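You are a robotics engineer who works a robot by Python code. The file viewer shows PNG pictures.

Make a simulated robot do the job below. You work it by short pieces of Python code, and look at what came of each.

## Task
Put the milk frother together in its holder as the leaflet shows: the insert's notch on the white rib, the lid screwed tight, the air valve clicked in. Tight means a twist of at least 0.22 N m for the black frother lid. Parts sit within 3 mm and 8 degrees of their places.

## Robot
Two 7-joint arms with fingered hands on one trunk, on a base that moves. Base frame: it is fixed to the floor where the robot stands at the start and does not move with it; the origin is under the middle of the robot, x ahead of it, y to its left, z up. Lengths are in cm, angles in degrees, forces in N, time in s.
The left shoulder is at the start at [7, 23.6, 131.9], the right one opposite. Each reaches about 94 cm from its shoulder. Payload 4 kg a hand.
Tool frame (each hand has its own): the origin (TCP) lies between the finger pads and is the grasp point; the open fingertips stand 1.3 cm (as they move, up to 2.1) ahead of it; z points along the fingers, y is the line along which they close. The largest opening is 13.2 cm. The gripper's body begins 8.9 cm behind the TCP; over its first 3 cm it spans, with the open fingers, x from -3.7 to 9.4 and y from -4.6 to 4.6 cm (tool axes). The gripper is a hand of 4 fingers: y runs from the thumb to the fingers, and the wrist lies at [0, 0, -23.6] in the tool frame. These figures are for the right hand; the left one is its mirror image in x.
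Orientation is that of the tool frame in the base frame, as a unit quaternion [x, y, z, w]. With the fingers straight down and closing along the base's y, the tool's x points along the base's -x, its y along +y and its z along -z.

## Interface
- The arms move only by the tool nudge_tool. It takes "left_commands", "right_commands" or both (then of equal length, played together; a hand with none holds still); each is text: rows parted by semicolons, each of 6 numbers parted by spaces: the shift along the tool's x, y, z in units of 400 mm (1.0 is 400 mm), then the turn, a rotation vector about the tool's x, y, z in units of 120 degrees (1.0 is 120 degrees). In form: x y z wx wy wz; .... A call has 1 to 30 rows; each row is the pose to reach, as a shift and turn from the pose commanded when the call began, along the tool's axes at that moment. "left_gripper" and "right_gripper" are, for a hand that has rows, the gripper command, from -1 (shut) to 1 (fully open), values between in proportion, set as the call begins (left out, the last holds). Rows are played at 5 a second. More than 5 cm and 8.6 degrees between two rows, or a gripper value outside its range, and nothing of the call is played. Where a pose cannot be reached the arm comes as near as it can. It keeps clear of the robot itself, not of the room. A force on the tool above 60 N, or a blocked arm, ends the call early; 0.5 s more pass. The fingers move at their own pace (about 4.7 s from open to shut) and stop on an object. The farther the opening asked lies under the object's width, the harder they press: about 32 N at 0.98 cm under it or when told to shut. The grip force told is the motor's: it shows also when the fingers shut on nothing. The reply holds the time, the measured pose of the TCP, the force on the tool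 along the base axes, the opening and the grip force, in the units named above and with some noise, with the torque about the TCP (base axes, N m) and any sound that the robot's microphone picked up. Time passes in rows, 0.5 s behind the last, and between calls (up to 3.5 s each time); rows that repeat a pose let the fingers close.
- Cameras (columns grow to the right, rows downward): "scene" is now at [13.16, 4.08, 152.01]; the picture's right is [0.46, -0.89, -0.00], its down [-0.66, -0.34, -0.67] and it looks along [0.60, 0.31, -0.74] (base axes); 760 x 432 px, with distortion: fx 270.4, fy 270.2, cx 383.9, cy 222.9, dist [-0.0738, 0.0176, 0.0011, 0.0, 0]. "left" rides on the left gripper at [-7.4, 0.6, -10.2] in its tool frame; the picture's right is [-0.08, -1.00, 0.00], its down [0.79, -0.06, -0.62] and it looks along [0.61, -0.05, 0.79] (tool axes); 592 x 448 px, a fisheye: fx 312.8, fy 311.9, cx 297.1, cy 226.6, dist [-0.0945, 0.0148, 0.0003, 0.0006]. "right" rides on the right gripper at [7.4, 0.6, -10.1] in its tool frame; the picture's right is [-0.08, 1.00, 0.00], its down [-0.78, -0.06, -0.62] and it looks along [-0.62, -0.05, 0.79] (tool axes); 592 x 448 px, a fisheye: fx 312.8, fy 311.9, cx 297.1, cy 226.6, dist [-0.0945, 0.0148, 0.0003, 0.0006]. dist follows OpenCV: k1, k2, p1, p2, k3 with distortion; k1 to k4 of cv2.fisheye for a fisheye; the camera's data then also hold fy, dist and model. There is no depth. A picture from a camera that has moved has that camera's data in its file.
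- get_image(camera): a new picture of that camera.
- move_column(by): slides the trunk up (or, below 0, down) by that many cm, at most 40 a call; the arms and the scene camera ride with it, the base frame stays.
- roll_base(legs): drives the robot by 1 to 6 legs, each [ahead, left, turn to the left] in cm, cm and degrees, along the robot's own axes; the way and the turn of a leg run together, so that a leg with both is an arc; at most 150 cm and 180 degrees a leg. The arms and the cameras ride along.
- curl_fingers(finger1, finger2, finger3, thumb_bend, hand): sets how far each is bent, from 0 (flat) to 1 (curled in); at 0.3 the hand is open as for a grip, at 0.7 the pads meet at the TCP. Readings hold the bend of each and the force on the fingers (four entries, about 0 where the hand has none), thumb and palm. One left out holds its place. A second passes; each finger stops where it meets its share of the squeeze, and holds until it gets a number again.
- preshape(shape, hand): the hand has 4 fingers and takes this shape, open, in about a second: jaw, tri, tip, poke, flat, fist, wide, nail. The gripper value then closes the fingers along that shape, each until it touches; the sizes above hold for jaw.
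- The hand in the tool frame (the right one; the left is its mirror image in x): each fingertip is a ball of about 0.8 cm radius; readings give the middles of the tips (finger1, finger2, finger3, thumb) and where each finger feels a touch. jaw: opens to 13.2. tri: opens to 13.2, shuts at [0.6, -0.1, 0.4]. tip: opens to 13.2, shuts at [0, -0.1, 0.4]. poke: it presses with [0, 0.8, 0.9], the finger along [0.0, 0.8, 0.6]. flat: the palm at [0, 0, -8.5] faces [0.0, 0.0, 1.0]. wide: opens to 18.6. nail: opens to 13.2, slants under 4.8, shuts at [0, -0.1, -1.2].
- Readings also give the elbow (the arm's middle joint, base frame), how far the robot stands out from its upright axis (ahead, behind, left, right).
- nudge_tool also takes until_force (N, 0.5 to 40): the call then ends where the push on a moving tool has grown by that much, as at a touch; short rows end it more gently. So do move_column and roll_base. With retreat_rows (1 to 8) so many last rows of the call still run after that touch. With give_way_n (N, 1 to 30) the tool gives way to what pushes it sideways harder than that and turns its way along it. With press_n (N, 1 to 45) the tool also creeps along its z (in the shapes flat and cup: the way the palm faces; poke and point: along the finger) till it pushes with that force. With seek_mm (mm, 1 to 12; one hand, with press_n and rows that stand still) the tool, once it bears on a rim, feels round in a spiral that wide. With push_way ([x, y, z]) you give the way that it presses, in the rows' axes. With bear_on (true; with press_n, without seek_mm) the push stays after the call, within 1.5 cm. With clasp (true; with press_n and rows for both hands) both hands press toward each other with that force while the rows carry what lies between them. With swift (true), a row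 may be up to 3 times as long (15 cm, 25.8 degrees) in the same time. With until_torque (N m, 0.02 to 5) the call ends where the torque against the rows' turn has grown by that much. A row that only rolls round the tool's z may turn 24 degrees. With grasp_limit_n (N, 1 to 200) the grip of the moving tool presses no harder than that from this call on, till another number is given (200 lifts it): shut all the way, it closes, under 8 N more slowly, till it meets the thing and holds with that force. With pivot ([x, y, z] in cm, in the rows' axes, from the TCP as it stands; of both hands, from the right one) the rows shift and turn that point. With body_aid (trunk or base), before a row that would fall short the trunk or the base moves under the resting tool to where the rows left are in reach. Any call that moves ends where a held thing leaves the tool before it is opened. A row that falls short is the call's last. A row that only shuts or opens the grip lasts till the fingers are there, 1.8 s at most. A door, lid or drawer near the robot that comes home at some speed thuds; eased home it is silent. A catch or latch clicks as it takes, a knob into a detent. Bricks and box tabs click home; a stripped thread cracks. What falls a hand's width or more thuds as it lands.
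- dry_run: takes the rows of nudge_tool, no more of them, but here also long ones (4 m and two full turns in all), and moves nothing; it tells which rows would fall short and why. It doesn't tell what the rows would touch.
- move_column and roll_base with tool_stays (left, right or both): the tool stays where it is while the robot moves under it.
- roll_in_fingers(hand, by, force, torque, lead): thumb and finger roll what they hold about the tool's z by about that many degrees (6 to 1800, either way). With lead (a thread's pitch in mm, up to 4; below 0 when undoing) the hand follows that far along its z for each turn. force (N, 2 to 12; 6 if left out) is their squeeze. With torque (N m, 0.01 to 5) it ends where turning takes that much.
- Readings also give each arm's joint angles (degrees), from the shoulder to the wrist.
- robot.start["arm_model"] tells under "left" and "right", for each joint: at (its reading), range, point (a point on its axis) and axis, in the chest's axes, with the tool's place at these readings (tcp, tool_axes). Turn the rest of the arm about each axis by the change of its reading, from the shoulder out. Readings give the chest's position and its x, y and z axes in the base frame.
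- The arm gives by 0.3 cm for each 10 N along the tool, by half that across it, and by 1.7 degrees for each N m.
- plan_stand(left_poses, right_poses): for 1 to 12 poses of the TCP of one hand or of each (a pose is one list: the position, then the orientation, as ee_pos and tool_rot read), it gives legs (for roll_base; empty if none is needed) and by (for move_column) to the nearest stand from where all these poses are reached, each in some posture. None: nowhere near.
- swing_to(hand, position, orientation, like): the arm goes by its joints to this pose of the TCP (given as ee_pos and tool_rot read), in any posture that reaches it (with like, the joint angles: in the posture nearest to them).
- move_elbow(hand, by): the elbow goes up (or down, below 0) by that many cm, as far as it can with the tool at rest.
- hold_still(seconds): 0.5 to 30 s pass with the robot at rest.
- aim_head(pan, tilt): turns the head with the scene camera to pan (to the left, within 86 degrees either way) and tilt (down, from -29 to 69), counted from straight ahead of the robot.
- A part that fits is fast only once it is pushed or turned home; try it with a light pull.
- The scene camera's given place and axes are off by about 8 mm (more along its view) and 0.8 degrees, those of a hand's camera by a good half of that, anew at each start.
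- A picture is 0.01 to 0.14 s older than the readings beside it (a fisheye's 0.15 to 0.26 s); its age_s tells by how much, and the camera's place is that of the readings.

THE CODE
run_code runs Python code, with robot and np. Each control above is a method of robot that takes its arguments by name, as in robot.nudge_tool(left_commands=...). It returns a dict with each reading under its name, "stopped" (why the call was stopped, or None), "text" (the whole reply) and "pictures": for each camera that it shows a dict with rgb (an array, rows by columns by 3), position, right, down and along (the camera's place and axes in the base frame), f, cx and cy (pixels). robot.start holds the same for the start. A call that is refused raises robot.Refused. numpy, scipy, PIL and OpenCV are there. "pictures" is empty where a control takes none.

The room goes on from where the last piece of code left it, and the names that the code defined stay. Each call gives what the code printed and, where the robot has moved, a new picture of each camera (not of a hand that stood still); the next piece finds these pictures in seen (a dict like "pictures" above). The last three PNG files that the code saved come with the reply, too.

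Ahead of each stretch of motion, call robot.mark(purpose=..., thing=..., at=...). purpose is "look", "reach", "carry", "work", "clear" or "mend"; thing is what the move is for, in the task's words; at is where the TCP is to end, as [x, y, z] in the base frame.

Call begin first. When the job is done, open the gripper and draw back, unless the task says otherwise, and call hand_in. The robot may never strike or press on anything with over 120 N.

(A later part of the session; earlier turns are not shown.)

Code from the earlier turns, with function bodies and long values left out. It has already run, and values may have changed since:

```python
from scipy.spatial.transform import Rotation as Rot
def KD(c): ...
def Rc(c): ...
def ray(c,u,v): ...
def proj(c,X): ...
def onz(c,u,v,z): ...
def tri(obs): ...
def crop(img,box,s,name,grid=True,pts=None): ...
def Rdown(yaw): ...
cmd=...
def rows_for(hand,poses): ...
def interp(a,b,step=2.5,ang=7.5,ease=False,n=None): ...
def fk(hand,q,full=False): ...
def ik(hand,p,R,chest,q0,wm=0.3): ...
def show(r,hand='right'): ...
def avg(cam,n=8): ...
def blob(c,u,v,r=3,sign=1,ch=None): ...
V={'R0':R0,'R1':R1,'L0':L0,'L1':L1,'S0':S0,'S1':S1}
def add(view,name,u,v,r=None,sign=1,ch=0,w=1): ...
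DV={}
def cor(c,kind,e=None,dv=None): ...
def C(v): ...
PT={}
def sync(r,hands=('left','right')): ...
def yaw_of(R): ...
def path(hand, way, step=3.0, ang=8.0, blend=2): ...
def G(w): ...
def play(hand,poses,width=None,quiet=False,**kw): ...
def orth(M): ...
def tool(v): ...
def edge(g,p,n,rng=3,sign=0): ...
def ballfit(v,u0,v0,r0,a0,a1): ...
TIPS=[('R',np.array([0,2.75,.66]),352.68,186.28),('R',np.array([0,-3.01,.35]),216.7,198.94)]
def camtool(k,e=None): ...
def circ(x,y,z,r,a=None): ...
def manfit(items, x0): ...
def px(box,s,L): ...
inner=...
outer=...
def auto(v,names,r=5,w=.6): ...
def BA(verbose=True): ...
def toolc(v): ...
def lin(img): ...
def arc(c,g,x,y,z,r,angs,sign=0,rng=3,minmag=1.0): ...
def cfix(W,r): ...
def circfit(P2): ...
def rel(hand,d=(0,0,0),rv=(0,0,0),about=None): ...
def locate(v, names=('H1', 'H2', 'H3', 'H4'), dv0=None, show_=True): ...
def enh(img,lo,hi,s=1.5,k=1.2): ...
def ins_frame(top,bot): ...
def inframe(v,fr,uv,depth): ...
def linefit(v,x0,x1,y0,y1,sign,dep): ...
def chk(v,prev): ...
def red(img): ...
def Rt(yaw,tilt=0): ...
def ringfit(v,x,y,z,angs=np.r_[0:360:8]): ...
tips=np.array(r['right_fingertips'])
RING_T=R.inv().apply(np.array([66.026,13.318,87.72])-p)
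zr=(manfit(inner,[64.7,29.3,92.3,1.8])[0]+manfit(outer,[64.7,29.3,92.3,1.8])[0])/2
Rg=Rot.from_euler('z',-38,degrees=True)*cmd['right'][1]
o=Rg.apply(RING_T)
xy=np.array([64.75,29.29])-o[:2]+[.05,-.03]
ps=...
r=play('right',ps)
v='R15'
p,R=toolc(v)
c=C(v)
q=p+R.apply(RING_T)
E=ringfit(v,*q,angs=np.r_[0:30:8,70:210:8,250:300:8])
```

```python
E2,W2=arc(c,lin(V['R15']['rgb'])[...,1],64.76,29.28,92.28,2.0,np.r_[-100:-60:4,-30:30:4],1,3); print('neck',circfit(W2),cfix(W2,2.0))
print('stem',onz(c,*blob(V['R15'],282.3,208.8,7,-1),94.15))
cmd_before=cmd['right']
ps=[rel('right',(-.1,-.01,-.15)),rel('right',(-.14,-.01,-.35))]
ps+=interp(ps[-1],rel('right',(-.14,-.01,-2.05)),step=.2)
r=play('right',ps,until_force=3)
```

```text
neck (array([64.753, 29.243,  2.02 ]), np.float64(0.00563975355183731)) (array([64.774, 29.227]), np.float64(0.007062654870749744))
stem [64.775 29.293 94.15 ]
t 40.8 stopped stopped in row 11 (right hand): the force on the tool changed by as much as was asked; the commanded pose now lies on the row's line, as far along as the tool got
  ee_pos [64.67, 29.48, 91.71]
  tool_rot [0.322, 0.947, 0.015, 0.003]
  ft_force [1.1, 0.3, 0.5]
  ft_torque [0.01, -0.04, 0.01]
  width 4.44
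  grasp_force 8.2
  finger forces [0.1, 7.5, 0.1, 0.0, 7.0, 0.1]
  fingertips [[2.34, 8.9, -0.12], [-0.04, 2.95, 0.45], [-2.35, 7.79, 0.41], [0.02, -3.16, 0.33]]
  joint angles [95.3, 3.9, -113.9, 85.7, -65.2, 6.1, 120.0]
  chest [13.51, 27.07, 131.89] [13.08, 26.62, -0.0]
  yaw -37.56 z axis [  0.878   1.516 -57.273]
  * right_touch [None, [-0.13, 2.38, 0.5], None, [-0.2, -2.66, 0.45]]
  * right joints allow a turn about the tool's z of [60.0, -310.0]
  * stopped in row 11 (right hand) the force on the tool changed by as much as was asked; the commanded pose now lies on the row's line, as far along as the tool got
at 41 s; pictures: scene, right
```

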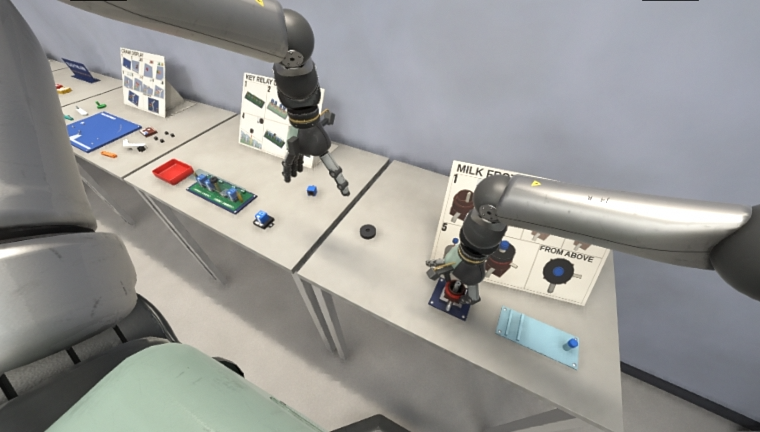

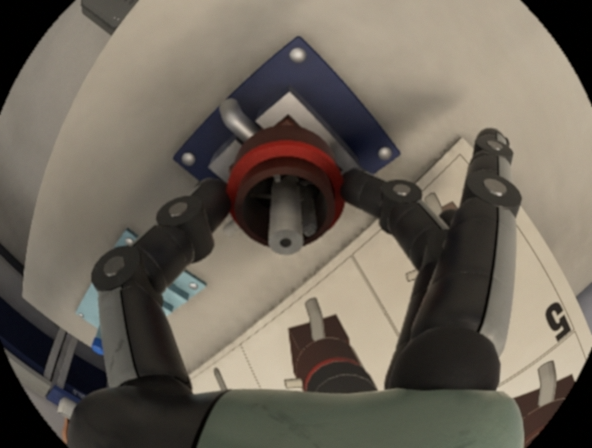

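```python
v='R16';V[v]=avg('right',14); locate(v,('H1','H3','H4'),DV['R15'])
p,R=toolc(v); print('tool',p,p+R.apply(RING_T)); c=C(v); q=p+R.apply(RING_T)
E=ringfit(v,*q,angs=np.r_[70:210:8])
crop(V[v]['rgb']*1.3,(205,100,370,255),6.5,'a.png',pts=list(proj(c,circ(64.75,29.29,92.28,1.7))))
V['S16']=avg('scene',3); crop(V['S16']['rgb'],(425,265,480,315),16,'b.png')
V['L16']=avg('left',8); crop(V['L16']['rgb'],(500,110,592,195),10,'c.png')
```

```text
R16 shift [ 0.085 -0.051 -0.013] [-0.04  -0.005 -0.05 ] res [ 0.073  0.213  0.109 -0.125 -0.184 -0.043]
tool [64.604 29.527 91.766] [64.66  29.339 91.481]
R16 91.48073885292371 (array([64.542, 29.468,  2.429]), np.float64(0.00896604160923771)) (array([64.755, 29.296,  2.066]), np.float64(0.009554847415734053))
at 41 s; pictures: a.png, b.png, c.png
```

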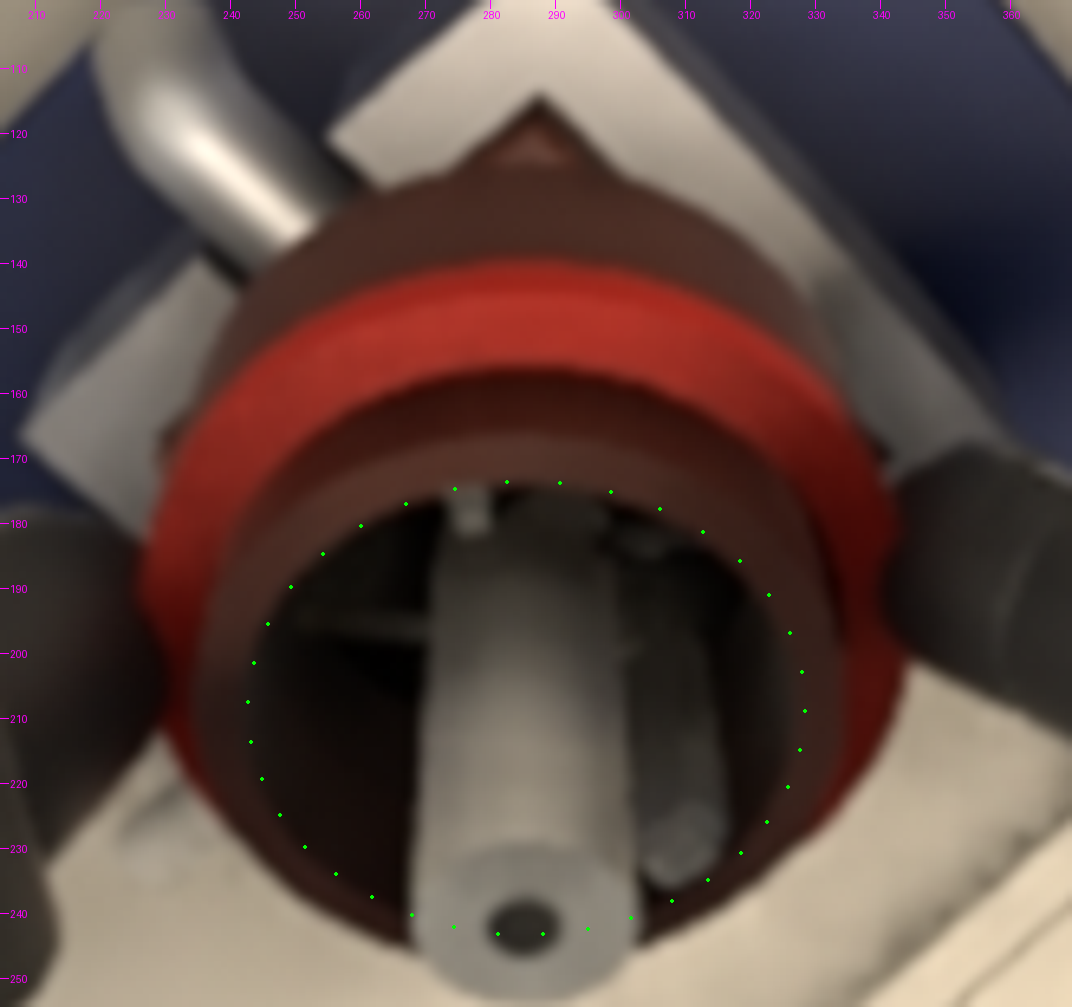

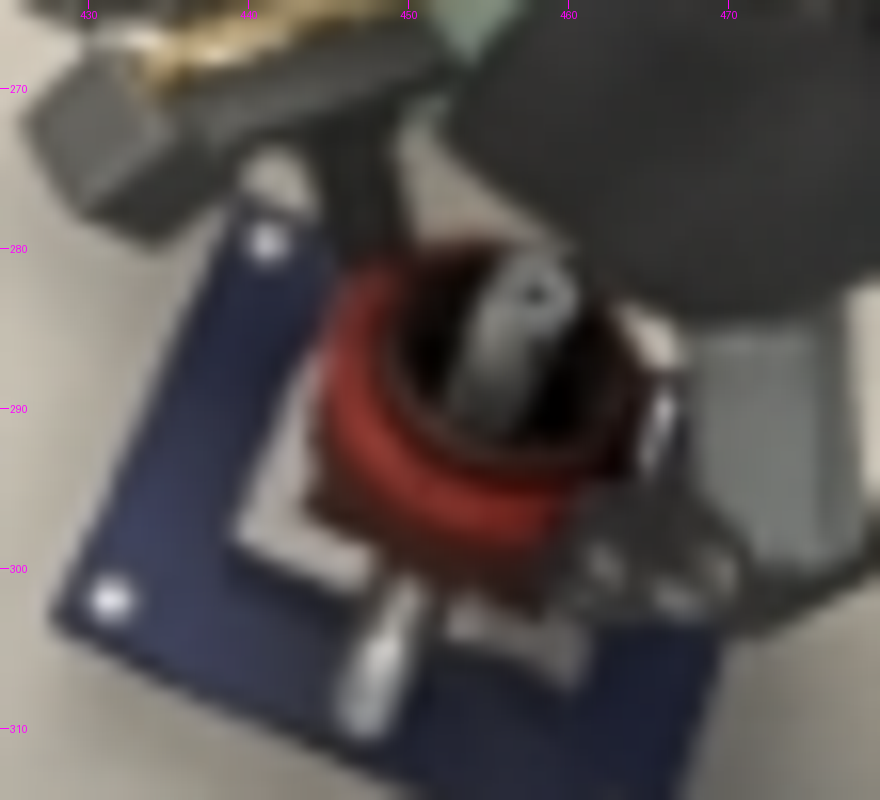

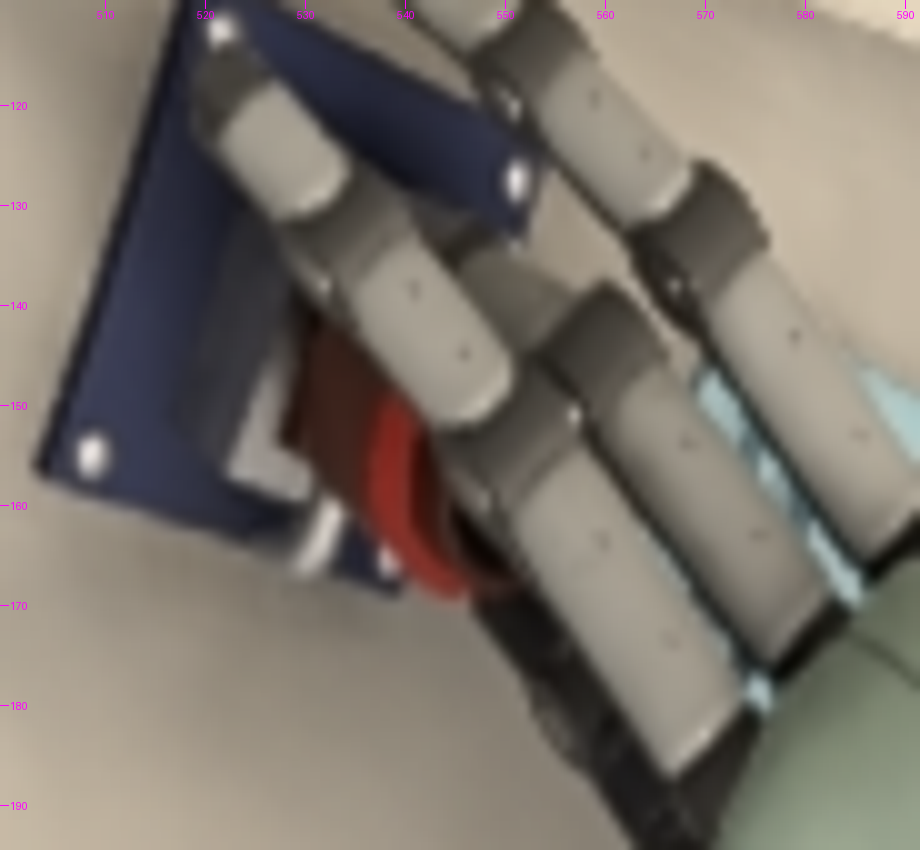

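```python
cmd['right']=(p,cmd_before[1])
robot.mark(purpose='clear',thing='red ring',at=[64.6,29.5,97])
r=play('right',[cmd['right']],width=6.0,quiet=True); print(r['t'],r['right_width'],r['stopped'],r['right_finger forces'])
robot.mark(purpose='reach',thing='air valve',at=[64.5,2,101])
ps=path('right',[rel('right',(0,0,5)),((64.5,2,101),Rt(85,1.7))],step=2.5,ang=8.3)
print(len(ps)); r=play('right',ps)
```

```text
43.1 5.93 None [0.1, 0.1, 0.0, 0.1, 0.0, 0.0]
19
t 47.7 stopped None
  ee_pos [64.4, 1.73, 100.65]
  tool_rot [-0.676, 0.736, 0.013, -0.011]
  ft_force [0.3, 1.0, -0.4]
  ft_torque [0.01, 0.03, -0.02]
  width 5.93
  grasp_force 0.1
  finger forces [0.0, 0.0, 0.0, 0.1, 0.0, 0.1]
  fingertips [[2.27, 10.14, -0.95], [0.04, 3.78, 0.61], [-2.37, 10.23, -1.24], [0.08, -3.94, 0.3]]
  joint angles [116.0, 40.5, -127.0, 105.8, -66.7, 15.2, -23.4]
  chest [13.64, 26.81, 131.86] [13.08, 26.62, -0.0]
  yaw 85.13 z axis [ -1.937   0.245 -57.267]
  * right joints allow a turn about the tool's z of [200.0, -150.0]
at 48 s; pictures: scene, right
```

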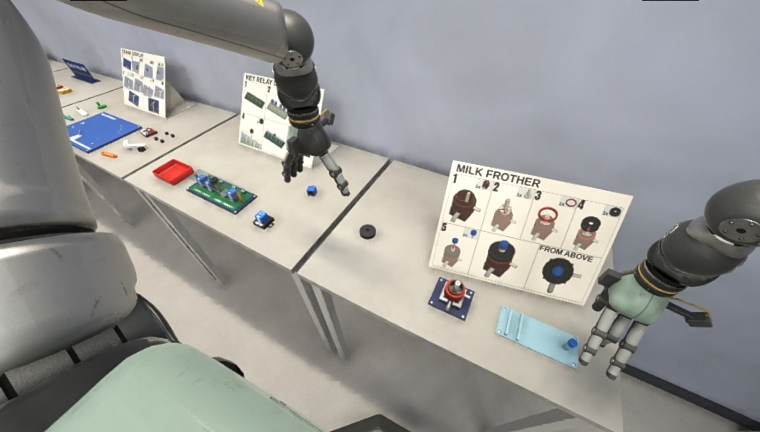

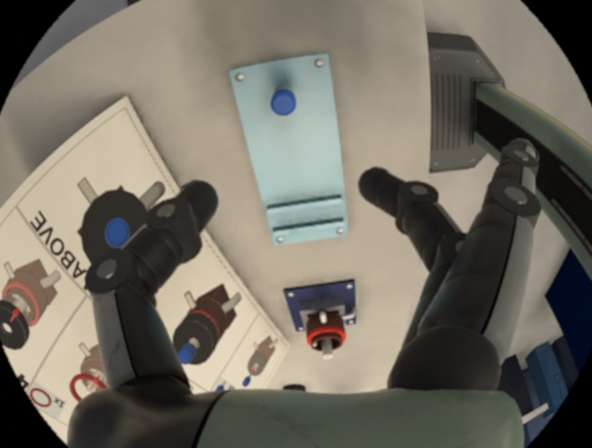

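```python
V['R17']=avg('right',10); V['L17']=avg('left',10); V['S17']=avg('scene',3)
locate('R17',('T1','T2','T3','T4','H1','H2')); locate('L17',('H3','H4'),DV['L12'])
u=proj(C('R17'),[64.76,29.29,91])[0].astype(int); crop(V['R17']['rgb'],(u[0]-40,u[1]-40,u[0]+40,u[1]+35),12,'a.png')
crop(V['L17']['rgb'],(500,110,592,195),10,'c.png')
c=C('L17'); g=lin(V['L17']['rgb'])[...,1]
E,W=arc(c,g,74.17,59.77,87.44,2.5,np.r_[0:360:10],1,3); print('lid',circfit(W))
crop(V['L17']['rgb'],(330,0,400,50),12,'b.png',pts=E)
print('leaf BL',onz(C('S0'),367.5,207,86),'TL',tri([(C('S0'),381,115),(C('S1'),453.5,160.5),(C('R0'),540,361)]))
print('relay leaf',onz(C('S1'),312,166,86),onz(C('S1'),239,143,86), 'relay',onz(C('S1'),312,192,86),onz(C('S1'),263,222,86))
chest=np.array(r['chest position'])
for pp,y in (((74.2,59.8,96),180),((74.2,59.8,96),90),((74.2,59.8,96),0),((74.2,59.8,87.5),180),((64.8,29.3,93),180),((64.8,29.3,93),230),((64.8,29.3,93),90),((64.8,29.3,93),0),((64.8,29.3,93),-80)):
    q,e,mg=ik('left',np.array(pp),Rdown(y),chest,np.array([95,36,-118,98,-65,1,y-100.]));print(pp,y,q.round(0),round(e,2),round(mg))
sync(r,('left',))
print(robot.dry_run(left_commands=rows_for('left',[((74.2,59.8,96),Rdown(90)),((74.2,59.8,87.5),Rdown(90)),((74.2,59.8,98),Rdown(90)),((64.8,29.3,98),Rdown(90)),((64.8,29.3,93),Rdown(90))]))['text'])
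```

```text
R17 shift [-0.021 -0.085  0.026] [ 0.076  0.013 -0.033] res [ 0.335 -0.065 -0.237  0.077 -0.27  -0.137 -0.099 -0.007  0.138  0.055
  0.17   0.008]
L17 shift [-0.01  -0.041  0.043] [-0.024  0.059  0.05 ] res [0.012 0.027 0.06  0.009]
lid (array([74.191, 59.891,  2.619]), np.float64(0.0431081777136995))
leaf BL [71.43  38.665 86.   ] TL (array([ 85.471,  40.708, 112.807]), [0.09, 0.09, 0.13])
relay leaf [94.687 97.576 86.   ] [ 93.711 139.122  86.   ] relay [81.788 87.638 86.   ] [62.185 92.961 86.   ]
(74.2, 59.8, 96) 180 [ 102.   38. -122.   76.  -68.   15.   38.] 0.0 16
(74.2, 59.8, 96) 90 [ 102.   38. -122.   76.  -68.   15.  -52.] 0.0 16
(74.2, 59.8, 96) 0 [ 104.   37. -126.   77.  -65.   17. -141.] 0.0 19
(74.2, 59.8, 87.5) 180 [  88.   37. -115.   68.  -66.    8.   33.] 0.0 18
(64.8, 29.3, 93) 180 [ 100.    9. -118.   91.  -63.    9.   81.] 0.0 21
(64.8, 29.3, 93) 230 [  98.   10. -116.   90.  -65.    8.  130.] 0.0 19
(64.8, 29.3, 93) 90 [ 100.    9. -119.   91.  -63.    9.   -9.] 0.0 21
(64.8, 29.3, 93) 0 [ 100.    9. -119.   91.  -62.   10.  -98.] 0.0 22
(64.8, 29.3, 93) -80 [ 108.    4. -131.   93.  -50.   16. -172.] 0.0 0
left hand would fall short: row 1, 2, 3, 4, 5 (row 1: joint 1, 2 at its end (1 is at the shoulder); short by 1.0 cm and 4.0 degrees; another posture of the arm reaches the last pose; with body_aid the robot looks for a place from which the rows are in reach)
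left fingertips at the last pose, as now bent (base frame): [[57.1, 31.6, 92.6], [57.1, 29.3, 92.6], [57.1, 27.0, 92.6], [72.1, 29.2, 92.7]]
at 48 s; pictures: scene, a.png, c.png, b.png
```

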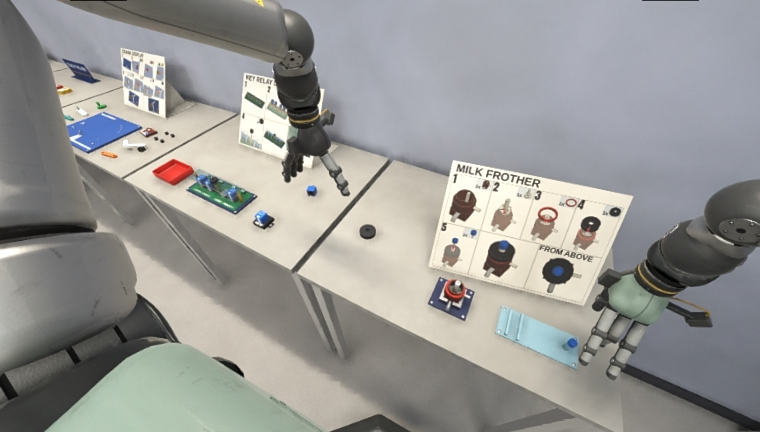

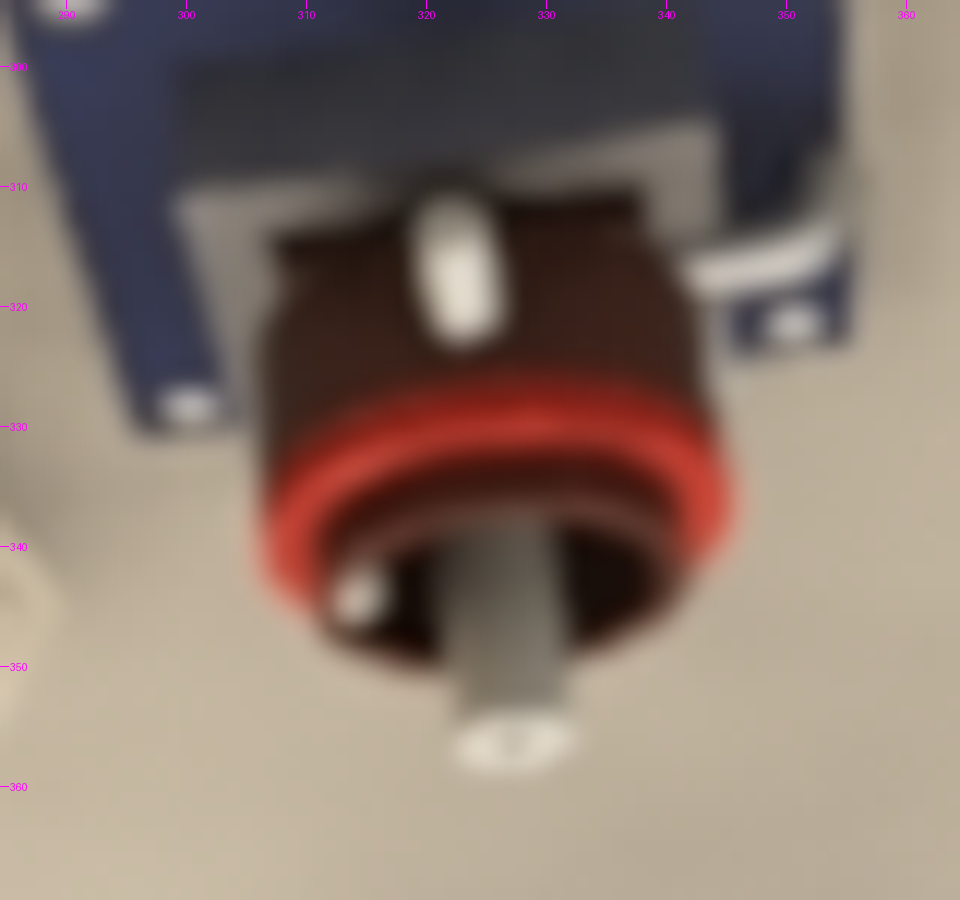

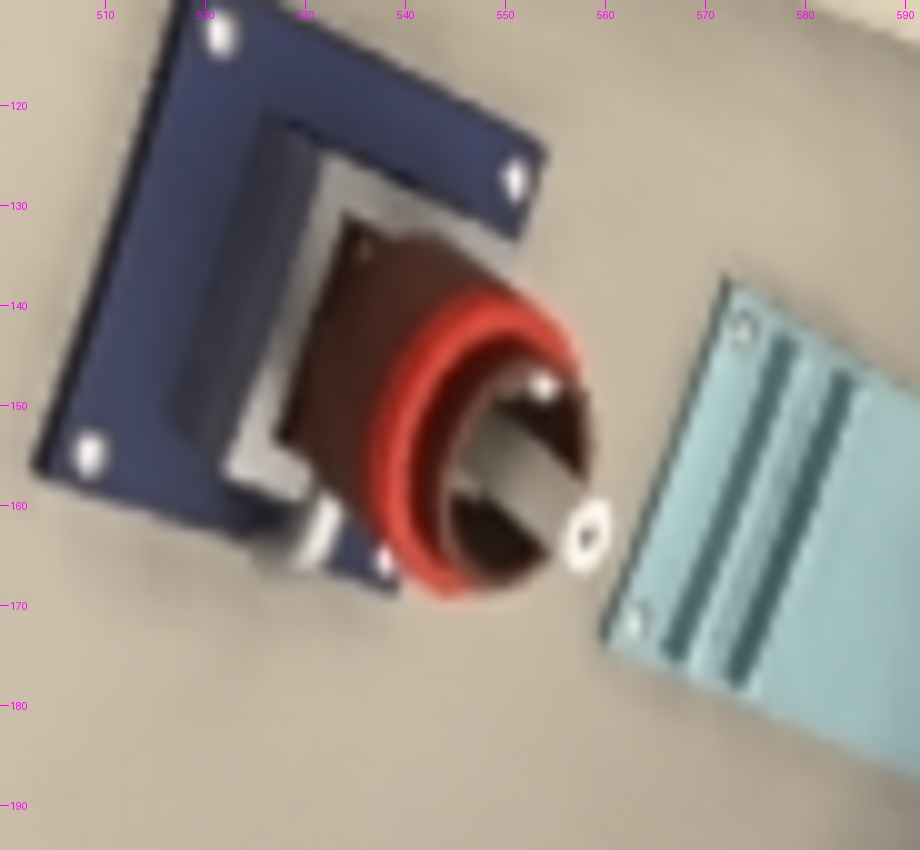

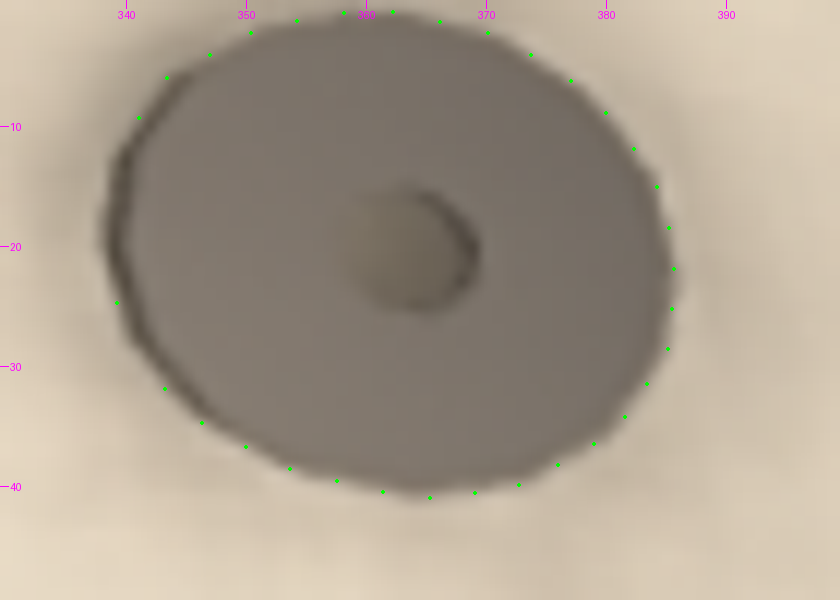

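```python
q0=np.array(r['left_joint angles'])
for yaw in (170,90):
  for wm,seed in ((0.3,[102,38,-122,76,-68,15,yaw-142.]),):
    q1,e,mg=ik('left',np.array([74.2,59.85,96]),Rdown(yaw),chest,np.array(seed),wm); print(yaw,q1)
    for t in np.linspace(0,1,11):
        P_,T_,pts=fk('left',q0+(q1-q0)*t,True); print(round(t,1),(P_+chest).round(0),'z',T_[:,2].round(2),'elbow',(pts[3]+chest).round(0))
```

```text
170 [ 101.957   38.222 -122.174   75.792  -68.244   15.166   27.787]
0.0 [ 65.  67. 112.] z [ 0.  0. -1.] elbow [ 37.  72. 154.]
0.1 [ 62.  77. 113.] z [ 0.11 -0.03 -0.99] elbow [ 30.  77. 152.]
0.2 [ 58.  84. 111.] z [ 0.17 -0.09 -0.98] elbow [ 25.  81. 148.]
0.3 [ 55.  86. 106.] z [ 0.21 -0.19 -0.96] elbow [ 21.  83. 143.]
0.4 [55. 84. 99.] z [ 0.22 -0.31 -0.93] elbow [ 21.  85. 136.]
0.5 [56. 78. 93.] z [ 0.18 -0.42 -0.89] elbow [ 23.  85. 131.]
0.6 [59. 71. 90.] z [ 0.11 -0.49 -0.86] elbow [ 28.  84. 127.]
0.7 [62. 64. 88.] z [ 0.02 -0.5  -0.87] elbow [ 34.  82. 125.]
0.8 [65. 60. 88.] z [-0.05 -0.41 -0.91] elbow [ 40.  78. 126.]
0.9 [69. 58. 91.] z [-0.06 -0.24 -0.97] elbow [ 45.  74. 130.]
1.0 [74. 60. 96.] z [ 0. -0. -1.] elbow [ 49.  70. 136.]
90 [ 101.971   38.216 -122.204   75.789  -68.226   15.183  -52.211]
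0.0 [ 65.  67. 112.] z [ 0.  0. -1.] elbow [ 37.  72. 154.]
0.1 [ 62.  77. 113.] z [ 0.11 -0.03 -0.99] elbow [ 30.  77. 152.]
0.2 [ 58.  84. 111.] z [ 0.17 -0.09 -0.98] elbow [ 25.  81. 148.]
0.3 [ 55.  86. 106.] z [ 0.21 -0.19 -0.96] elbow [ 21.  83. 143.]
0.4 [55. 84. 99.] z [ 0.22 -0.31 -0.93] elbow [ 21.  85. 136.]
0.5 [56. 78. 93.] z [ 0.18 -0.42 -0.89] elbow [ 23.  85. 131.]
0.6 [59. 71. 90.] z [ 0.11 -0.49 -0.86] elbow [ 28.  84. 127.]
0.7 [62. 64. 88.] z [ 0.02 -0.5  -0.87] elbow [ 34.  82. 125.]
0.8 [65. 60. 88.] z [-0.05 -0.41 -0.91] elbow [ 40.  78. 126.]
0.9 [69. 58. 91.] z [-0.06 -0.24 -0.97] elbow [ 45.  74. 130.]
1.0 [74. 60. 96.] z [ 0. -0. -1.] elbow [ 49.  70. 136.]
at 48 s; pictures: none, as the robot has not moved
```

```python
P0=fk('left',q0)[0]+chest
for end in ([74.2,59.85,103],[73,61,106],[72,63,108],[70,66,108]):
    q1,e,mg=ik('left',np.array(end),Rdown(120),chest,np.array([112,38,-128,80,-68,15,-22.]))
    T=[fk('left',q0+(q1-q0)*t) for t in np.linspace(0,1,41)]; Pp=np.array([a+chest for a,b in T])
    tipz=min((a+chest+b@np.array(t))[2] for a,b in T for t in ([2.3,7.4,.5],[-2.3,7.4,.5],[0,-7.6,.4]))
    d=np.array(end)-P0; s=np.clip((Pp-P0)@d/(d@d),0,1); dev=np.linalg.norm(Pp-P0-s[:,None]*d,axis=1).max()
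    print(end,q1.round(0),round(mg),'minz',Pp[:,2].min().round(1),'tip',round(tipz,1),'dev',dev.round(1),'miny',Pp[:,1].min().round(1))
```

```text
[74.2, 59.85, 103] [ 113.   37. -128.   79.  -70.   22.  -21.] 14 minz 92.1 tip 90.6 dev 21.3 miny 56.6
[73, 61, 106] [ 118.   39. -130.   82.  -71.   24.  -21.] 13 minz 94.3 tip 93.0 dev 20.6 miny 57.0
[72, 63, 108] [ 122.   41. -132.   84.  -73.   26.  -23.] 11 minz 95.5 tip 94.0 dev 20.6 miny 58.4
[70, 66, 108] [ 124.   46. -133.   86.  -74.   24.  -25.] 10 minz 96.2 tip 94.7 dev 21.2 miny 61.2
at 48 s; pictures: none, as the robot has not moved
```

```python
robot.mark(purpose='reach',thing='black frother lid',at=[74.2,59.85,87.5])
try:
    r=robot.swing_to(hand='left',position=[73,61,106],orientation=[float(x) for x in Rdown(120).as_quat()],like=[118,39,-130,82,-71,24,-21]); show(r,'left'); print(r['text'][-300:])
except robot.Refused as e: print('refused',e)
```

```text
t 54.4 stopped None
  ee_pos [73.01, 60.95, 106.04]
  tool_rot [0.866, -0.499, 0.002, 0.001]
  ft_force [-0.4, -0.9, -0.3]
  ft_torque [0.01, 0.01, 0.01]
  width 13.19
  grasp_force 0.1
  finger forces [0.0, 0.1, 0.0, 0.0, 0.0, 0.0]
  fingertips [[-2.37, 7.34, 0.46], [0.06, 7.45, 0.54], [2.35, 7.39, 0.45], [0.01, -7.57, 0.34]]
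  joint angles [117.4, 40.3, -127.4, 82.7, -73.5, 22.6, -21.0]
  chest [13.68, 26.79, 131.81] [13.08, 26.62, -0.0]
 [46.11, -17.36, 142.74]
trunk travel left (down, up): [-79.8, 14.2]
robot x, y, heading: [13.08, 26.62, -0.0]
stands out: [68.0, 28.8, 52.5, 52.5]
chest position: [13.68, 26.79, 131.81]
chest axes: [[1.0, 0.0012, -0.0039], [-0.0012, 1.0, -0.0002], [0.0039, 0.0002, 1.0]]
head pan, tilt: [27.2, 47.8]
at 54 s; pictures: scene, left
```

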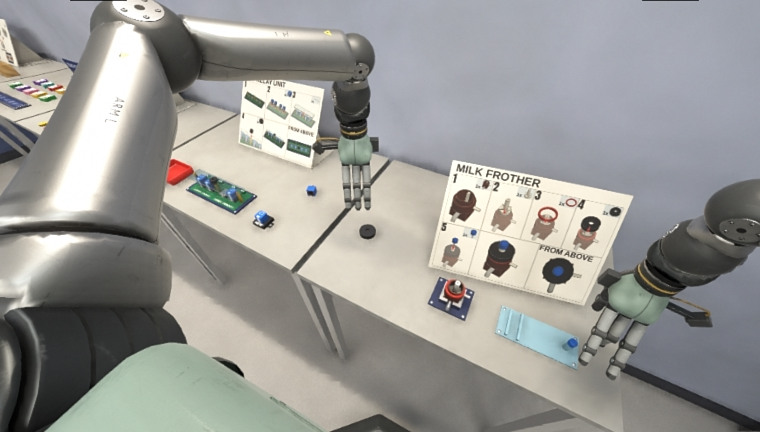

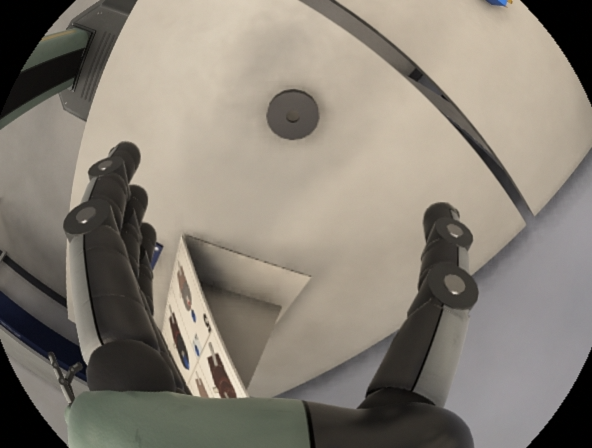

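```python
V['L18']=avg('left',10); c=cor(V['L18'],'L'); g=lin(V['L18']['rgb'])[...,1]
print(onz(c,292.7,116.5,87.44))
x0=onz(c,292.7,116,87.44); E,W=arc(c,g,*x0,2.55,np.r_[0:360:10],1,4); print(circfit(W))
crop(V['L18']['rgb'],(258,80,328,150),12,'b.png',pts=E)
cmd['left']=(tool('L18')[0],Rdown(120))
ps=path('left',[((74.2,59.85,91),Rdown(180))],step=2.2)
r=play('left',ps,width=7.4)
```

```text
[73.944 59.609 87.44 ]
(array([73.809, 59.748,  2.691]), np.float64(0.0651823376239913))
t 57.0 stopped None
  ee_pos [74.27, 59.78, 90.99]
  tool_rot [1.0, -0.002, -0.002, 0.0]
  ft_force [0.2, -1.0, -0.5]
  ft_torque [0.02, 0.02, 0.0]
  width 7.38
  grasp_force 0.1
  finger forces [0.0, 0.0, 0.1, 0.0, 0.1, 0.0]
  fingertips [[-2.3, 4.45, 0.58], [0.03, 4.54, 0.59], [2.31, 4.45, 0.64], [-0.04, -4.58, 0.41]]
  joint angles [95.5, 37.7, -119.5, 72.7, -66.1, 11.8, 36.1]
  chest [13.52, 26.77, 131.96] [13.07, 26.62, -0.0]
  yaw 179.77 z axis [ -0.229   0.    -57.3  ]
  * left joints allow a turn about the tool's z of [220.0, -140.0]
at 57 s; pictures: scene, left, b.png
```

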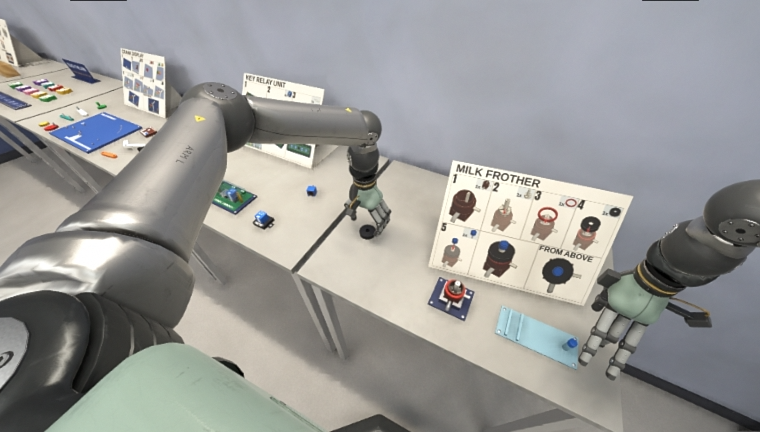

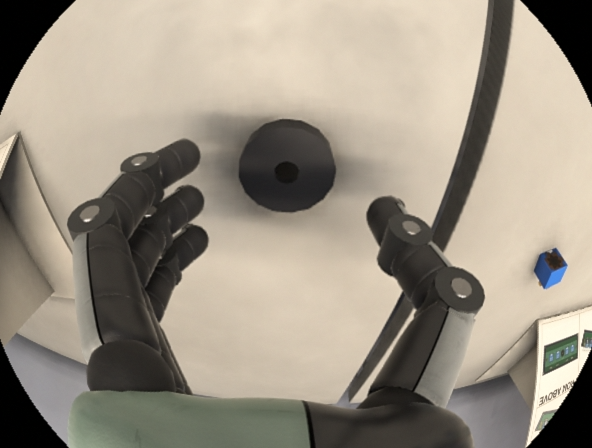

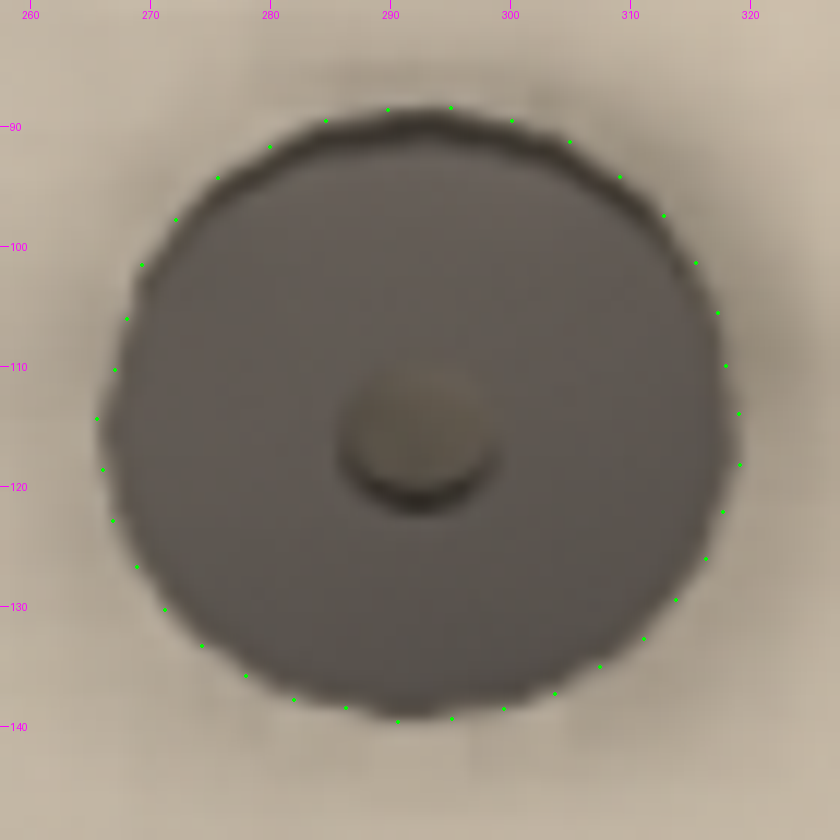

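```python
V['L19']=avg('left',12); tips=np.array(r['left_fingertips'])
crop(V['L19']['rgb']*1.2,(160,70,440,250),4.5,'a.png',pts=list(proj(camtool('L'),tips))+list(proj(cor(V['L19'],'L'),circ(74.17,59.8,87.44,2.55))))
crop(V['L18']['rgb']*1.2,(90,130,480,260),3.2,'b.png',pts=list(proj(camtool('L'),robot.start['left_fingertips'])))
print(tool('L19'))
```

```text
(array([74.329, 59.836, 91.081]), Rotation.from_matrix(array([[ 1.   , -0.004, -0.005],
                            [-0.004, -1.   , -0.001],
                            [-0.005,  0.001, -1.   ]])))
at 57 s; pictures: a.png, b.png
```

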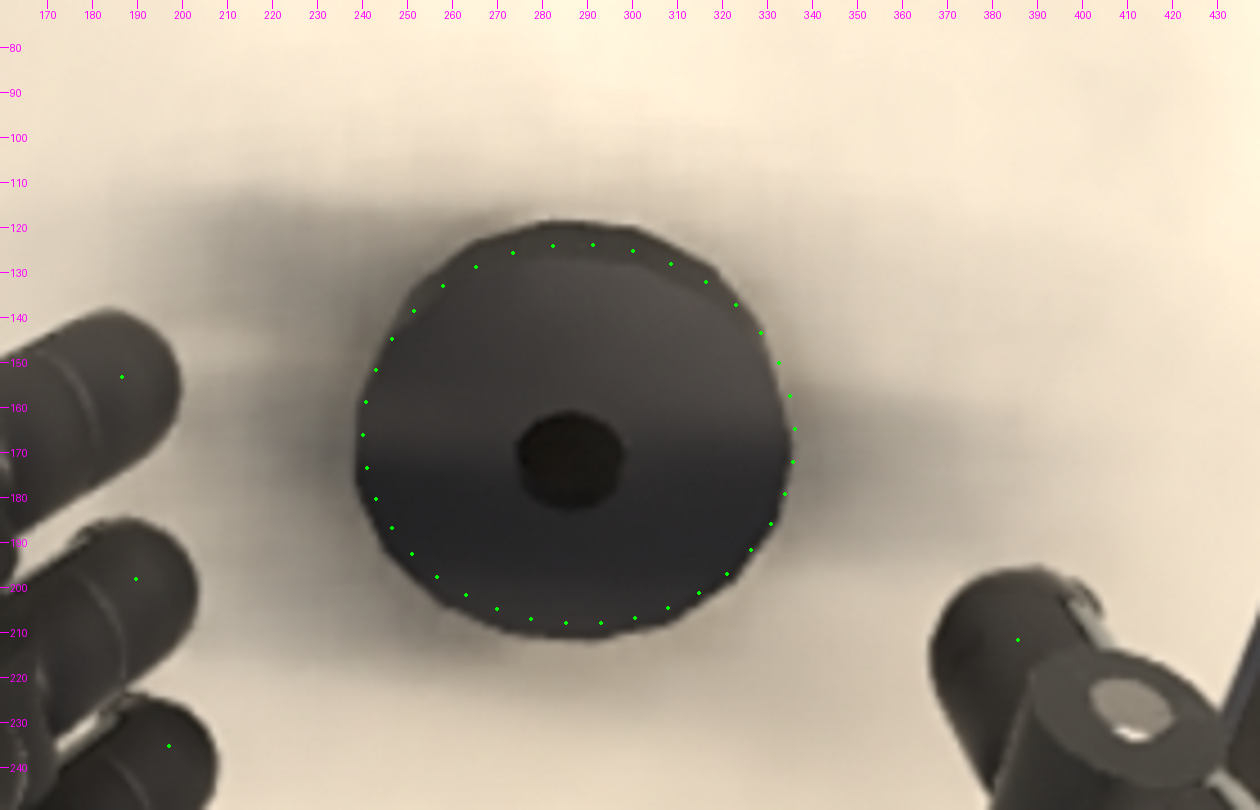

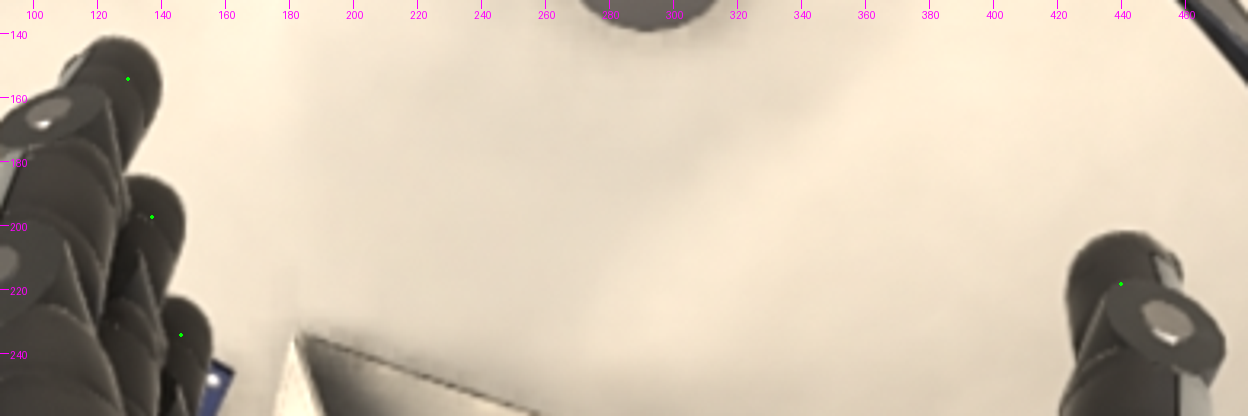

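```python
for t,g_ in zip(tips,((182.5,155.5,17,-90,50),(187,201,16,-80,40),(193,238.5,14.5,-70,40),(385.5,215,19.5,165,280))):
    b=ballfit('L19',*g_); print(b); TIPS.append(('L',t,b[0][0],b[0][1]))
for t,g_ in zip(np.array(robot.start['left_fingertips']),((124.5,156,15,-110,20),(133,198.5,14.3,-90,20),(142.5,235,13.3,-80,0),(440,219.5,18,160,290))):
    b=ballfit('L18',*g_); print(b); TIPS.append(('L',t,b[0][0],b[0][1]))
add('L18','lid',292.4,116.0); add('L19','lid',286.1,171.8); add('L18','H4',156.2,248.4,w=.5)
add('R17','stem',327.3,356.3,w=.7); add('L17','stem',558.3,162.9); add('L17','lid',363.6,20.3)
add('R15','stem',282.3,208.8,7,-1); add('R16','stem',285,242,8,-1); add('R17','V',283.6,102.7,w=.3)
BA()
p,R=toolc('L19'); print('tool',p,R.inv().apply(PT['lid']-p))
c=C('L19'); g=lin(V['L19']['rgb'])[...,1]
E,W=arc(c,g,*PT['lid'],2.55,np.r_[-95:96:5],1,4); print(circfit(W))
for dz in (1.0,1.2,1.4,1.6):
    E,W=arc(c,g,*(PT['lid']-[0,0,dz]),2.55,np.r_[140:221:5],1,5); print(dz,np.hypot(*(W[:,:2]-PT['lid'][:2]).T).mean())
E,W=arc(c,g,*PT['lid'],.66,np.r_[0:360:15],1,3,.1); print(circfit(W))
```

```text
(array([181.87 , 156.686,  18.277]), np.float64(0.14935342558060716))
(array([187.092, 201.926,  16.91 ]), np.float64(0.12904796200264945))
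(array([193.105, 240.051,  15.248]), np.float64(0.1089797646530385))
(array([386.036, 216.25 ,  20.284]), np.float64(0.15899718707341315))
(array([123.934, 158.526,  17.358]), np.float64(0.1602013839777576))
(array([133.141, 200.177,  15.402]), np.float64(0.12021607328603279))
(array([143.183, 235.72 ,  13.369]), np.float64(0.06773153984117104))
(array([440.933, 221.158,  19.226]), np.float64(0.16704700427982763))
L0 {'T1': 0.2, 'T2': 0.4, 'T3': 0.1, 'T4': 0.2, 'H1': 0.0, 'H3': 0.2, 'I': 0.1, 'V': 0.4} [0.03 0.04 0.14] [0.04 0.05 0.02]
L1 {'H4': 0.2, 'H2': 0.3, 'H3': 0.1, 'T4': 0.2, 'T3': 0.1, 'rib': 0.1, 'lid': 0.1} [ 0.01  0.05 -0.02] [-0.02 -0.09 -0.08]
L12 {'H4': 0.1, 'H2': 0.1, 'H3': 0.1, 'stem': 0.3, 'rib': 0.1} [-0.04  0.02  0.05] [-0.03 -0.01  0.04]
L17 {'H3': 0.0, 'H4': 0.2, 'stem': 0.0, 'lid': 0.1} [-0.04 -0.04  0.02] [-0.05  0.06  0.01]
L18 {'lid': 0.0, 'H4': 0.1} [ 0.09 -0.01  0.01] [-0.05  0.07  0.01]
L19 {'lid': 0.0} [-0.06 -0.05 -0.04] [ 0.03 -0.02 -0.  ]
L5 {'H4': 0.1, 'H2': 0.1, 'H3': 0.1, 'T4': 0.2} [ 0.03  0.   -0.01] [ 0.02 -0.02 -0.02]
R0 {'T1': 0.2, 'T2': 0.2, 'I': 0.3, 'V': 0.2, 'lid': 0.2} [0.06 0.02 0.01] [-0.1  -0.03  0.14]
R1 {'T1': 0.2, 'T3': 0.2, 'H1': 0.1, 'H2': 0.1, 'H3': 0.1, 'H4': 0.1, 'I': 0.1, 'V': 0.2, 'rib': 0.5, 'T4': 0.1} [ 0.06  0.06 -0.02] [-0.1   0.05  0.04]
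R11 {'H1': 0.0, 'H3': 0.1, 'H4': 0.1} [ 0.03  0.08 -0.05] [0.03 0.03 0.01]
R12 {'T1': 0.2, 'T3': 0.6, 'H1': 0.3, 'H2': 0.3, 'H3': 0.4, 'rib': 0.6, 'T2': 0.1} [0.04 0.05 0.11] [-0.03  0.01  0.09]
R13 {'T1': 0.2, 'T3': 0.0, 'T2': 0.2} [-0.03 -0.1   0.05] [ 0.01 -0.06 -0.  ]
R14 {'T1': 0.0, 'T3': 0.1, 'T2': 0.2} [-0.   -0.08 -0.05] [ 0.01 -0.04  0.04]
R15 {'H1': 0.2, 'H3': 0.2, 'H4': 0.2, 'stem': 0.0} [-0.04 -0.02  0.  ] [-0.   -0.01 -0.  ]
R16 {'H1': 0.0, 'H3': 0.2, 'H4': 0.3, 'stem': 0.1} [ 0.09 -0.01 -0.01] [-0.01 -0.05 -0.1 ]
R17 {'T1': 0.4, 'T2': 0.3, 'T3': 0.2, 'T4': 0.1, 'H1': 0.2, 'H2': 0.2, 'stem': 0.3, 'V': 0.6} [-0.01 -0.03  0.  ] [ 0.07  0.03 -0.03]
R2 {'T2': 0.6, 'T1': 0.4, 'H2': 0.2, 'H1': 0.2, 'H4': 0.3, 'H3': 0.4, 'rib': 0.1, 'T3': 0.2, 'V': 0.4, 'I2': 0.1} [-0.05  0.06 -0.16] [0.02 0.07 0.07]
R3 {'I2': 0.1, 'T1': 0.5, 'T2': 0.3, 'T3': 0.1, 'H1': 0.0, 'H2': 0.3} [ 0.   -0.02 -0.13] [ 0.01  0.05 -0.2 ]
R5 {'H1': 0.3, 'H4': 0.2, 'H3': 0.1} [-0.08  0.01  0.04] [ 0.03 -0.04  0.  ]
R6 {'H1': 0.1, 'H3': 0.2, 'H4': 0.1} [-0.09 -0.01  0.05] [ 0.03 -0.03 -0.02]
S0 {'H1': 0.2, 'H3': 0.1, 'H2': 0.1, 'T3': 0.4, 'I': 0.1, 'V': 0.1, 'lid': 0.1} [ 0.01 -0.03  0.02] [ 0.    0.04 -0.05]
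S1 {'H4': 0.0, 'H3': 0.1, 'H1': 0.1, 'T3': 0.2, 'T1': 0.2, 'H2': 0.1, 'T4': 0.1, 'I': 0.2, 'V': 0.0, 'rib': 0.3} [ 0.02  0.01 -0.02] [ 0.   -0.02 -0.02]
S12 {'H4': 0.1, 'H3': 0.0, 'H1': 0.2, 'T1': 0.1, 'stem': 0.2} [-0. -0. -0.] [0.   0.   0.03]
S5 {'H4': 0.0, 'H3': 0.1, 'H1': 0.2, 'T3': 0.1, 'T1': 0.0} [ 0.    0.   -0.01] [ 0.01 -0.01  0.02]
tip R [ 0.265 -0.824]
tip R [0.526 0.73 ]
tip R [0.945 0.811]
tip R [-2.304 -0.392]
tip L [ 0.735 -0.201]
tip L [-0.941  0.068]
tip L [ 0.914 -0.891]
tip L [-0.207 -0.743]
tip L [ 0.892 -1.299]
tip L [-0.313  0.73 ]
tip L [-0.527  2.284]
tip L [-0.417  0.535]
R [ 0.396  0.579  0.055 -0.694 -0.126  0.377]
L [ 0.453 -0.042 -0.596 -0.433  0.397 -0.031]
S [ 0.709 -0.056  1.038  0.281  0.488 -0.337]
H1 [60.981 25.152 86.621]
H2 [68.378 25.08  86.625]
H3 [61.05  33.534 86.625]
H4 [68.461 33.483 86.622]
I [64.618  6.808 91.422]
I2 [65.103  3.814 91.47 ]
T1 [61.226 -1.341 86.339]
T2 [67.649 -1.385 86.343]
T3 [61.408 16.058 86.34 ]
T4 [67.801 15.99  86.34 ]
V [64.512  0.696 90.08 ]
lid [74.116 59.74  87.441]
rib [66.258 29.329 92.042]
stem [64.815 29.249 93.992]
tool [74.259 59.78  91.042] [-0.122  0.038  3.602]
(array([74.162, 59.761,  2.545]), np.float64(0.01691207081145561))
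1.0 2.6237621971592078
1.2 2.568221859400214
1.4 2.5130310027747362
1.6 2.455511859107169
(array([74.139, 59.743,  0.653]), np.float64(0.02064201306962735))
at 57 s; pictures: none, as the robot has not moved
```

```python
cmd['left']=(p,Rdown(180)); cmd_before=cmd['left']
robot.mark(purpose='reach',thing='black frother lid',at=[74.13,59.75,87.55])
ps=[rel('left',(-.12*min(1,z/1.5),-.03,-z)) for z in (.5,1,1.5,2,2.5,2.9,3.2,3.4,3.52)]
r=play('left',ps,width=6.2,until_force=3)
```

```text
t 59.1 stopped None
  ee_pos [74.08, 59.73, 87.54]
  tool_rot [1.0, -0.002, -0.003, 0.0]
  ft_force [-1.0, 0.3, 0.8]
  ft_torque [-0.02, 0.02, 0.02]
  width 6.13
  grasp_force 0.1
  finger forces [0.0, 0.1, 0.0, 0.1, 0.1, 0.0]
  fingertips [[-2.37, 3.88, 0.51], [0.02, 3.92, 0.46], [2.31, 3.82, 0.49], [-0.05, -3.93, 0.25]]
  joint angles [91.4, 36.6, -119.6, 70.2, -63.0, 10.5, 35.5]
  chest [13.53, 26.77, 131.96] [13.08, 26.62, -0.0]
  yaw 179.77 z axis [ -0.344   0.001 -57.299]
  * left joints allow a turn about the tool's z of [220.0, -150.0]
at 59 s; pictures: scene, left
```

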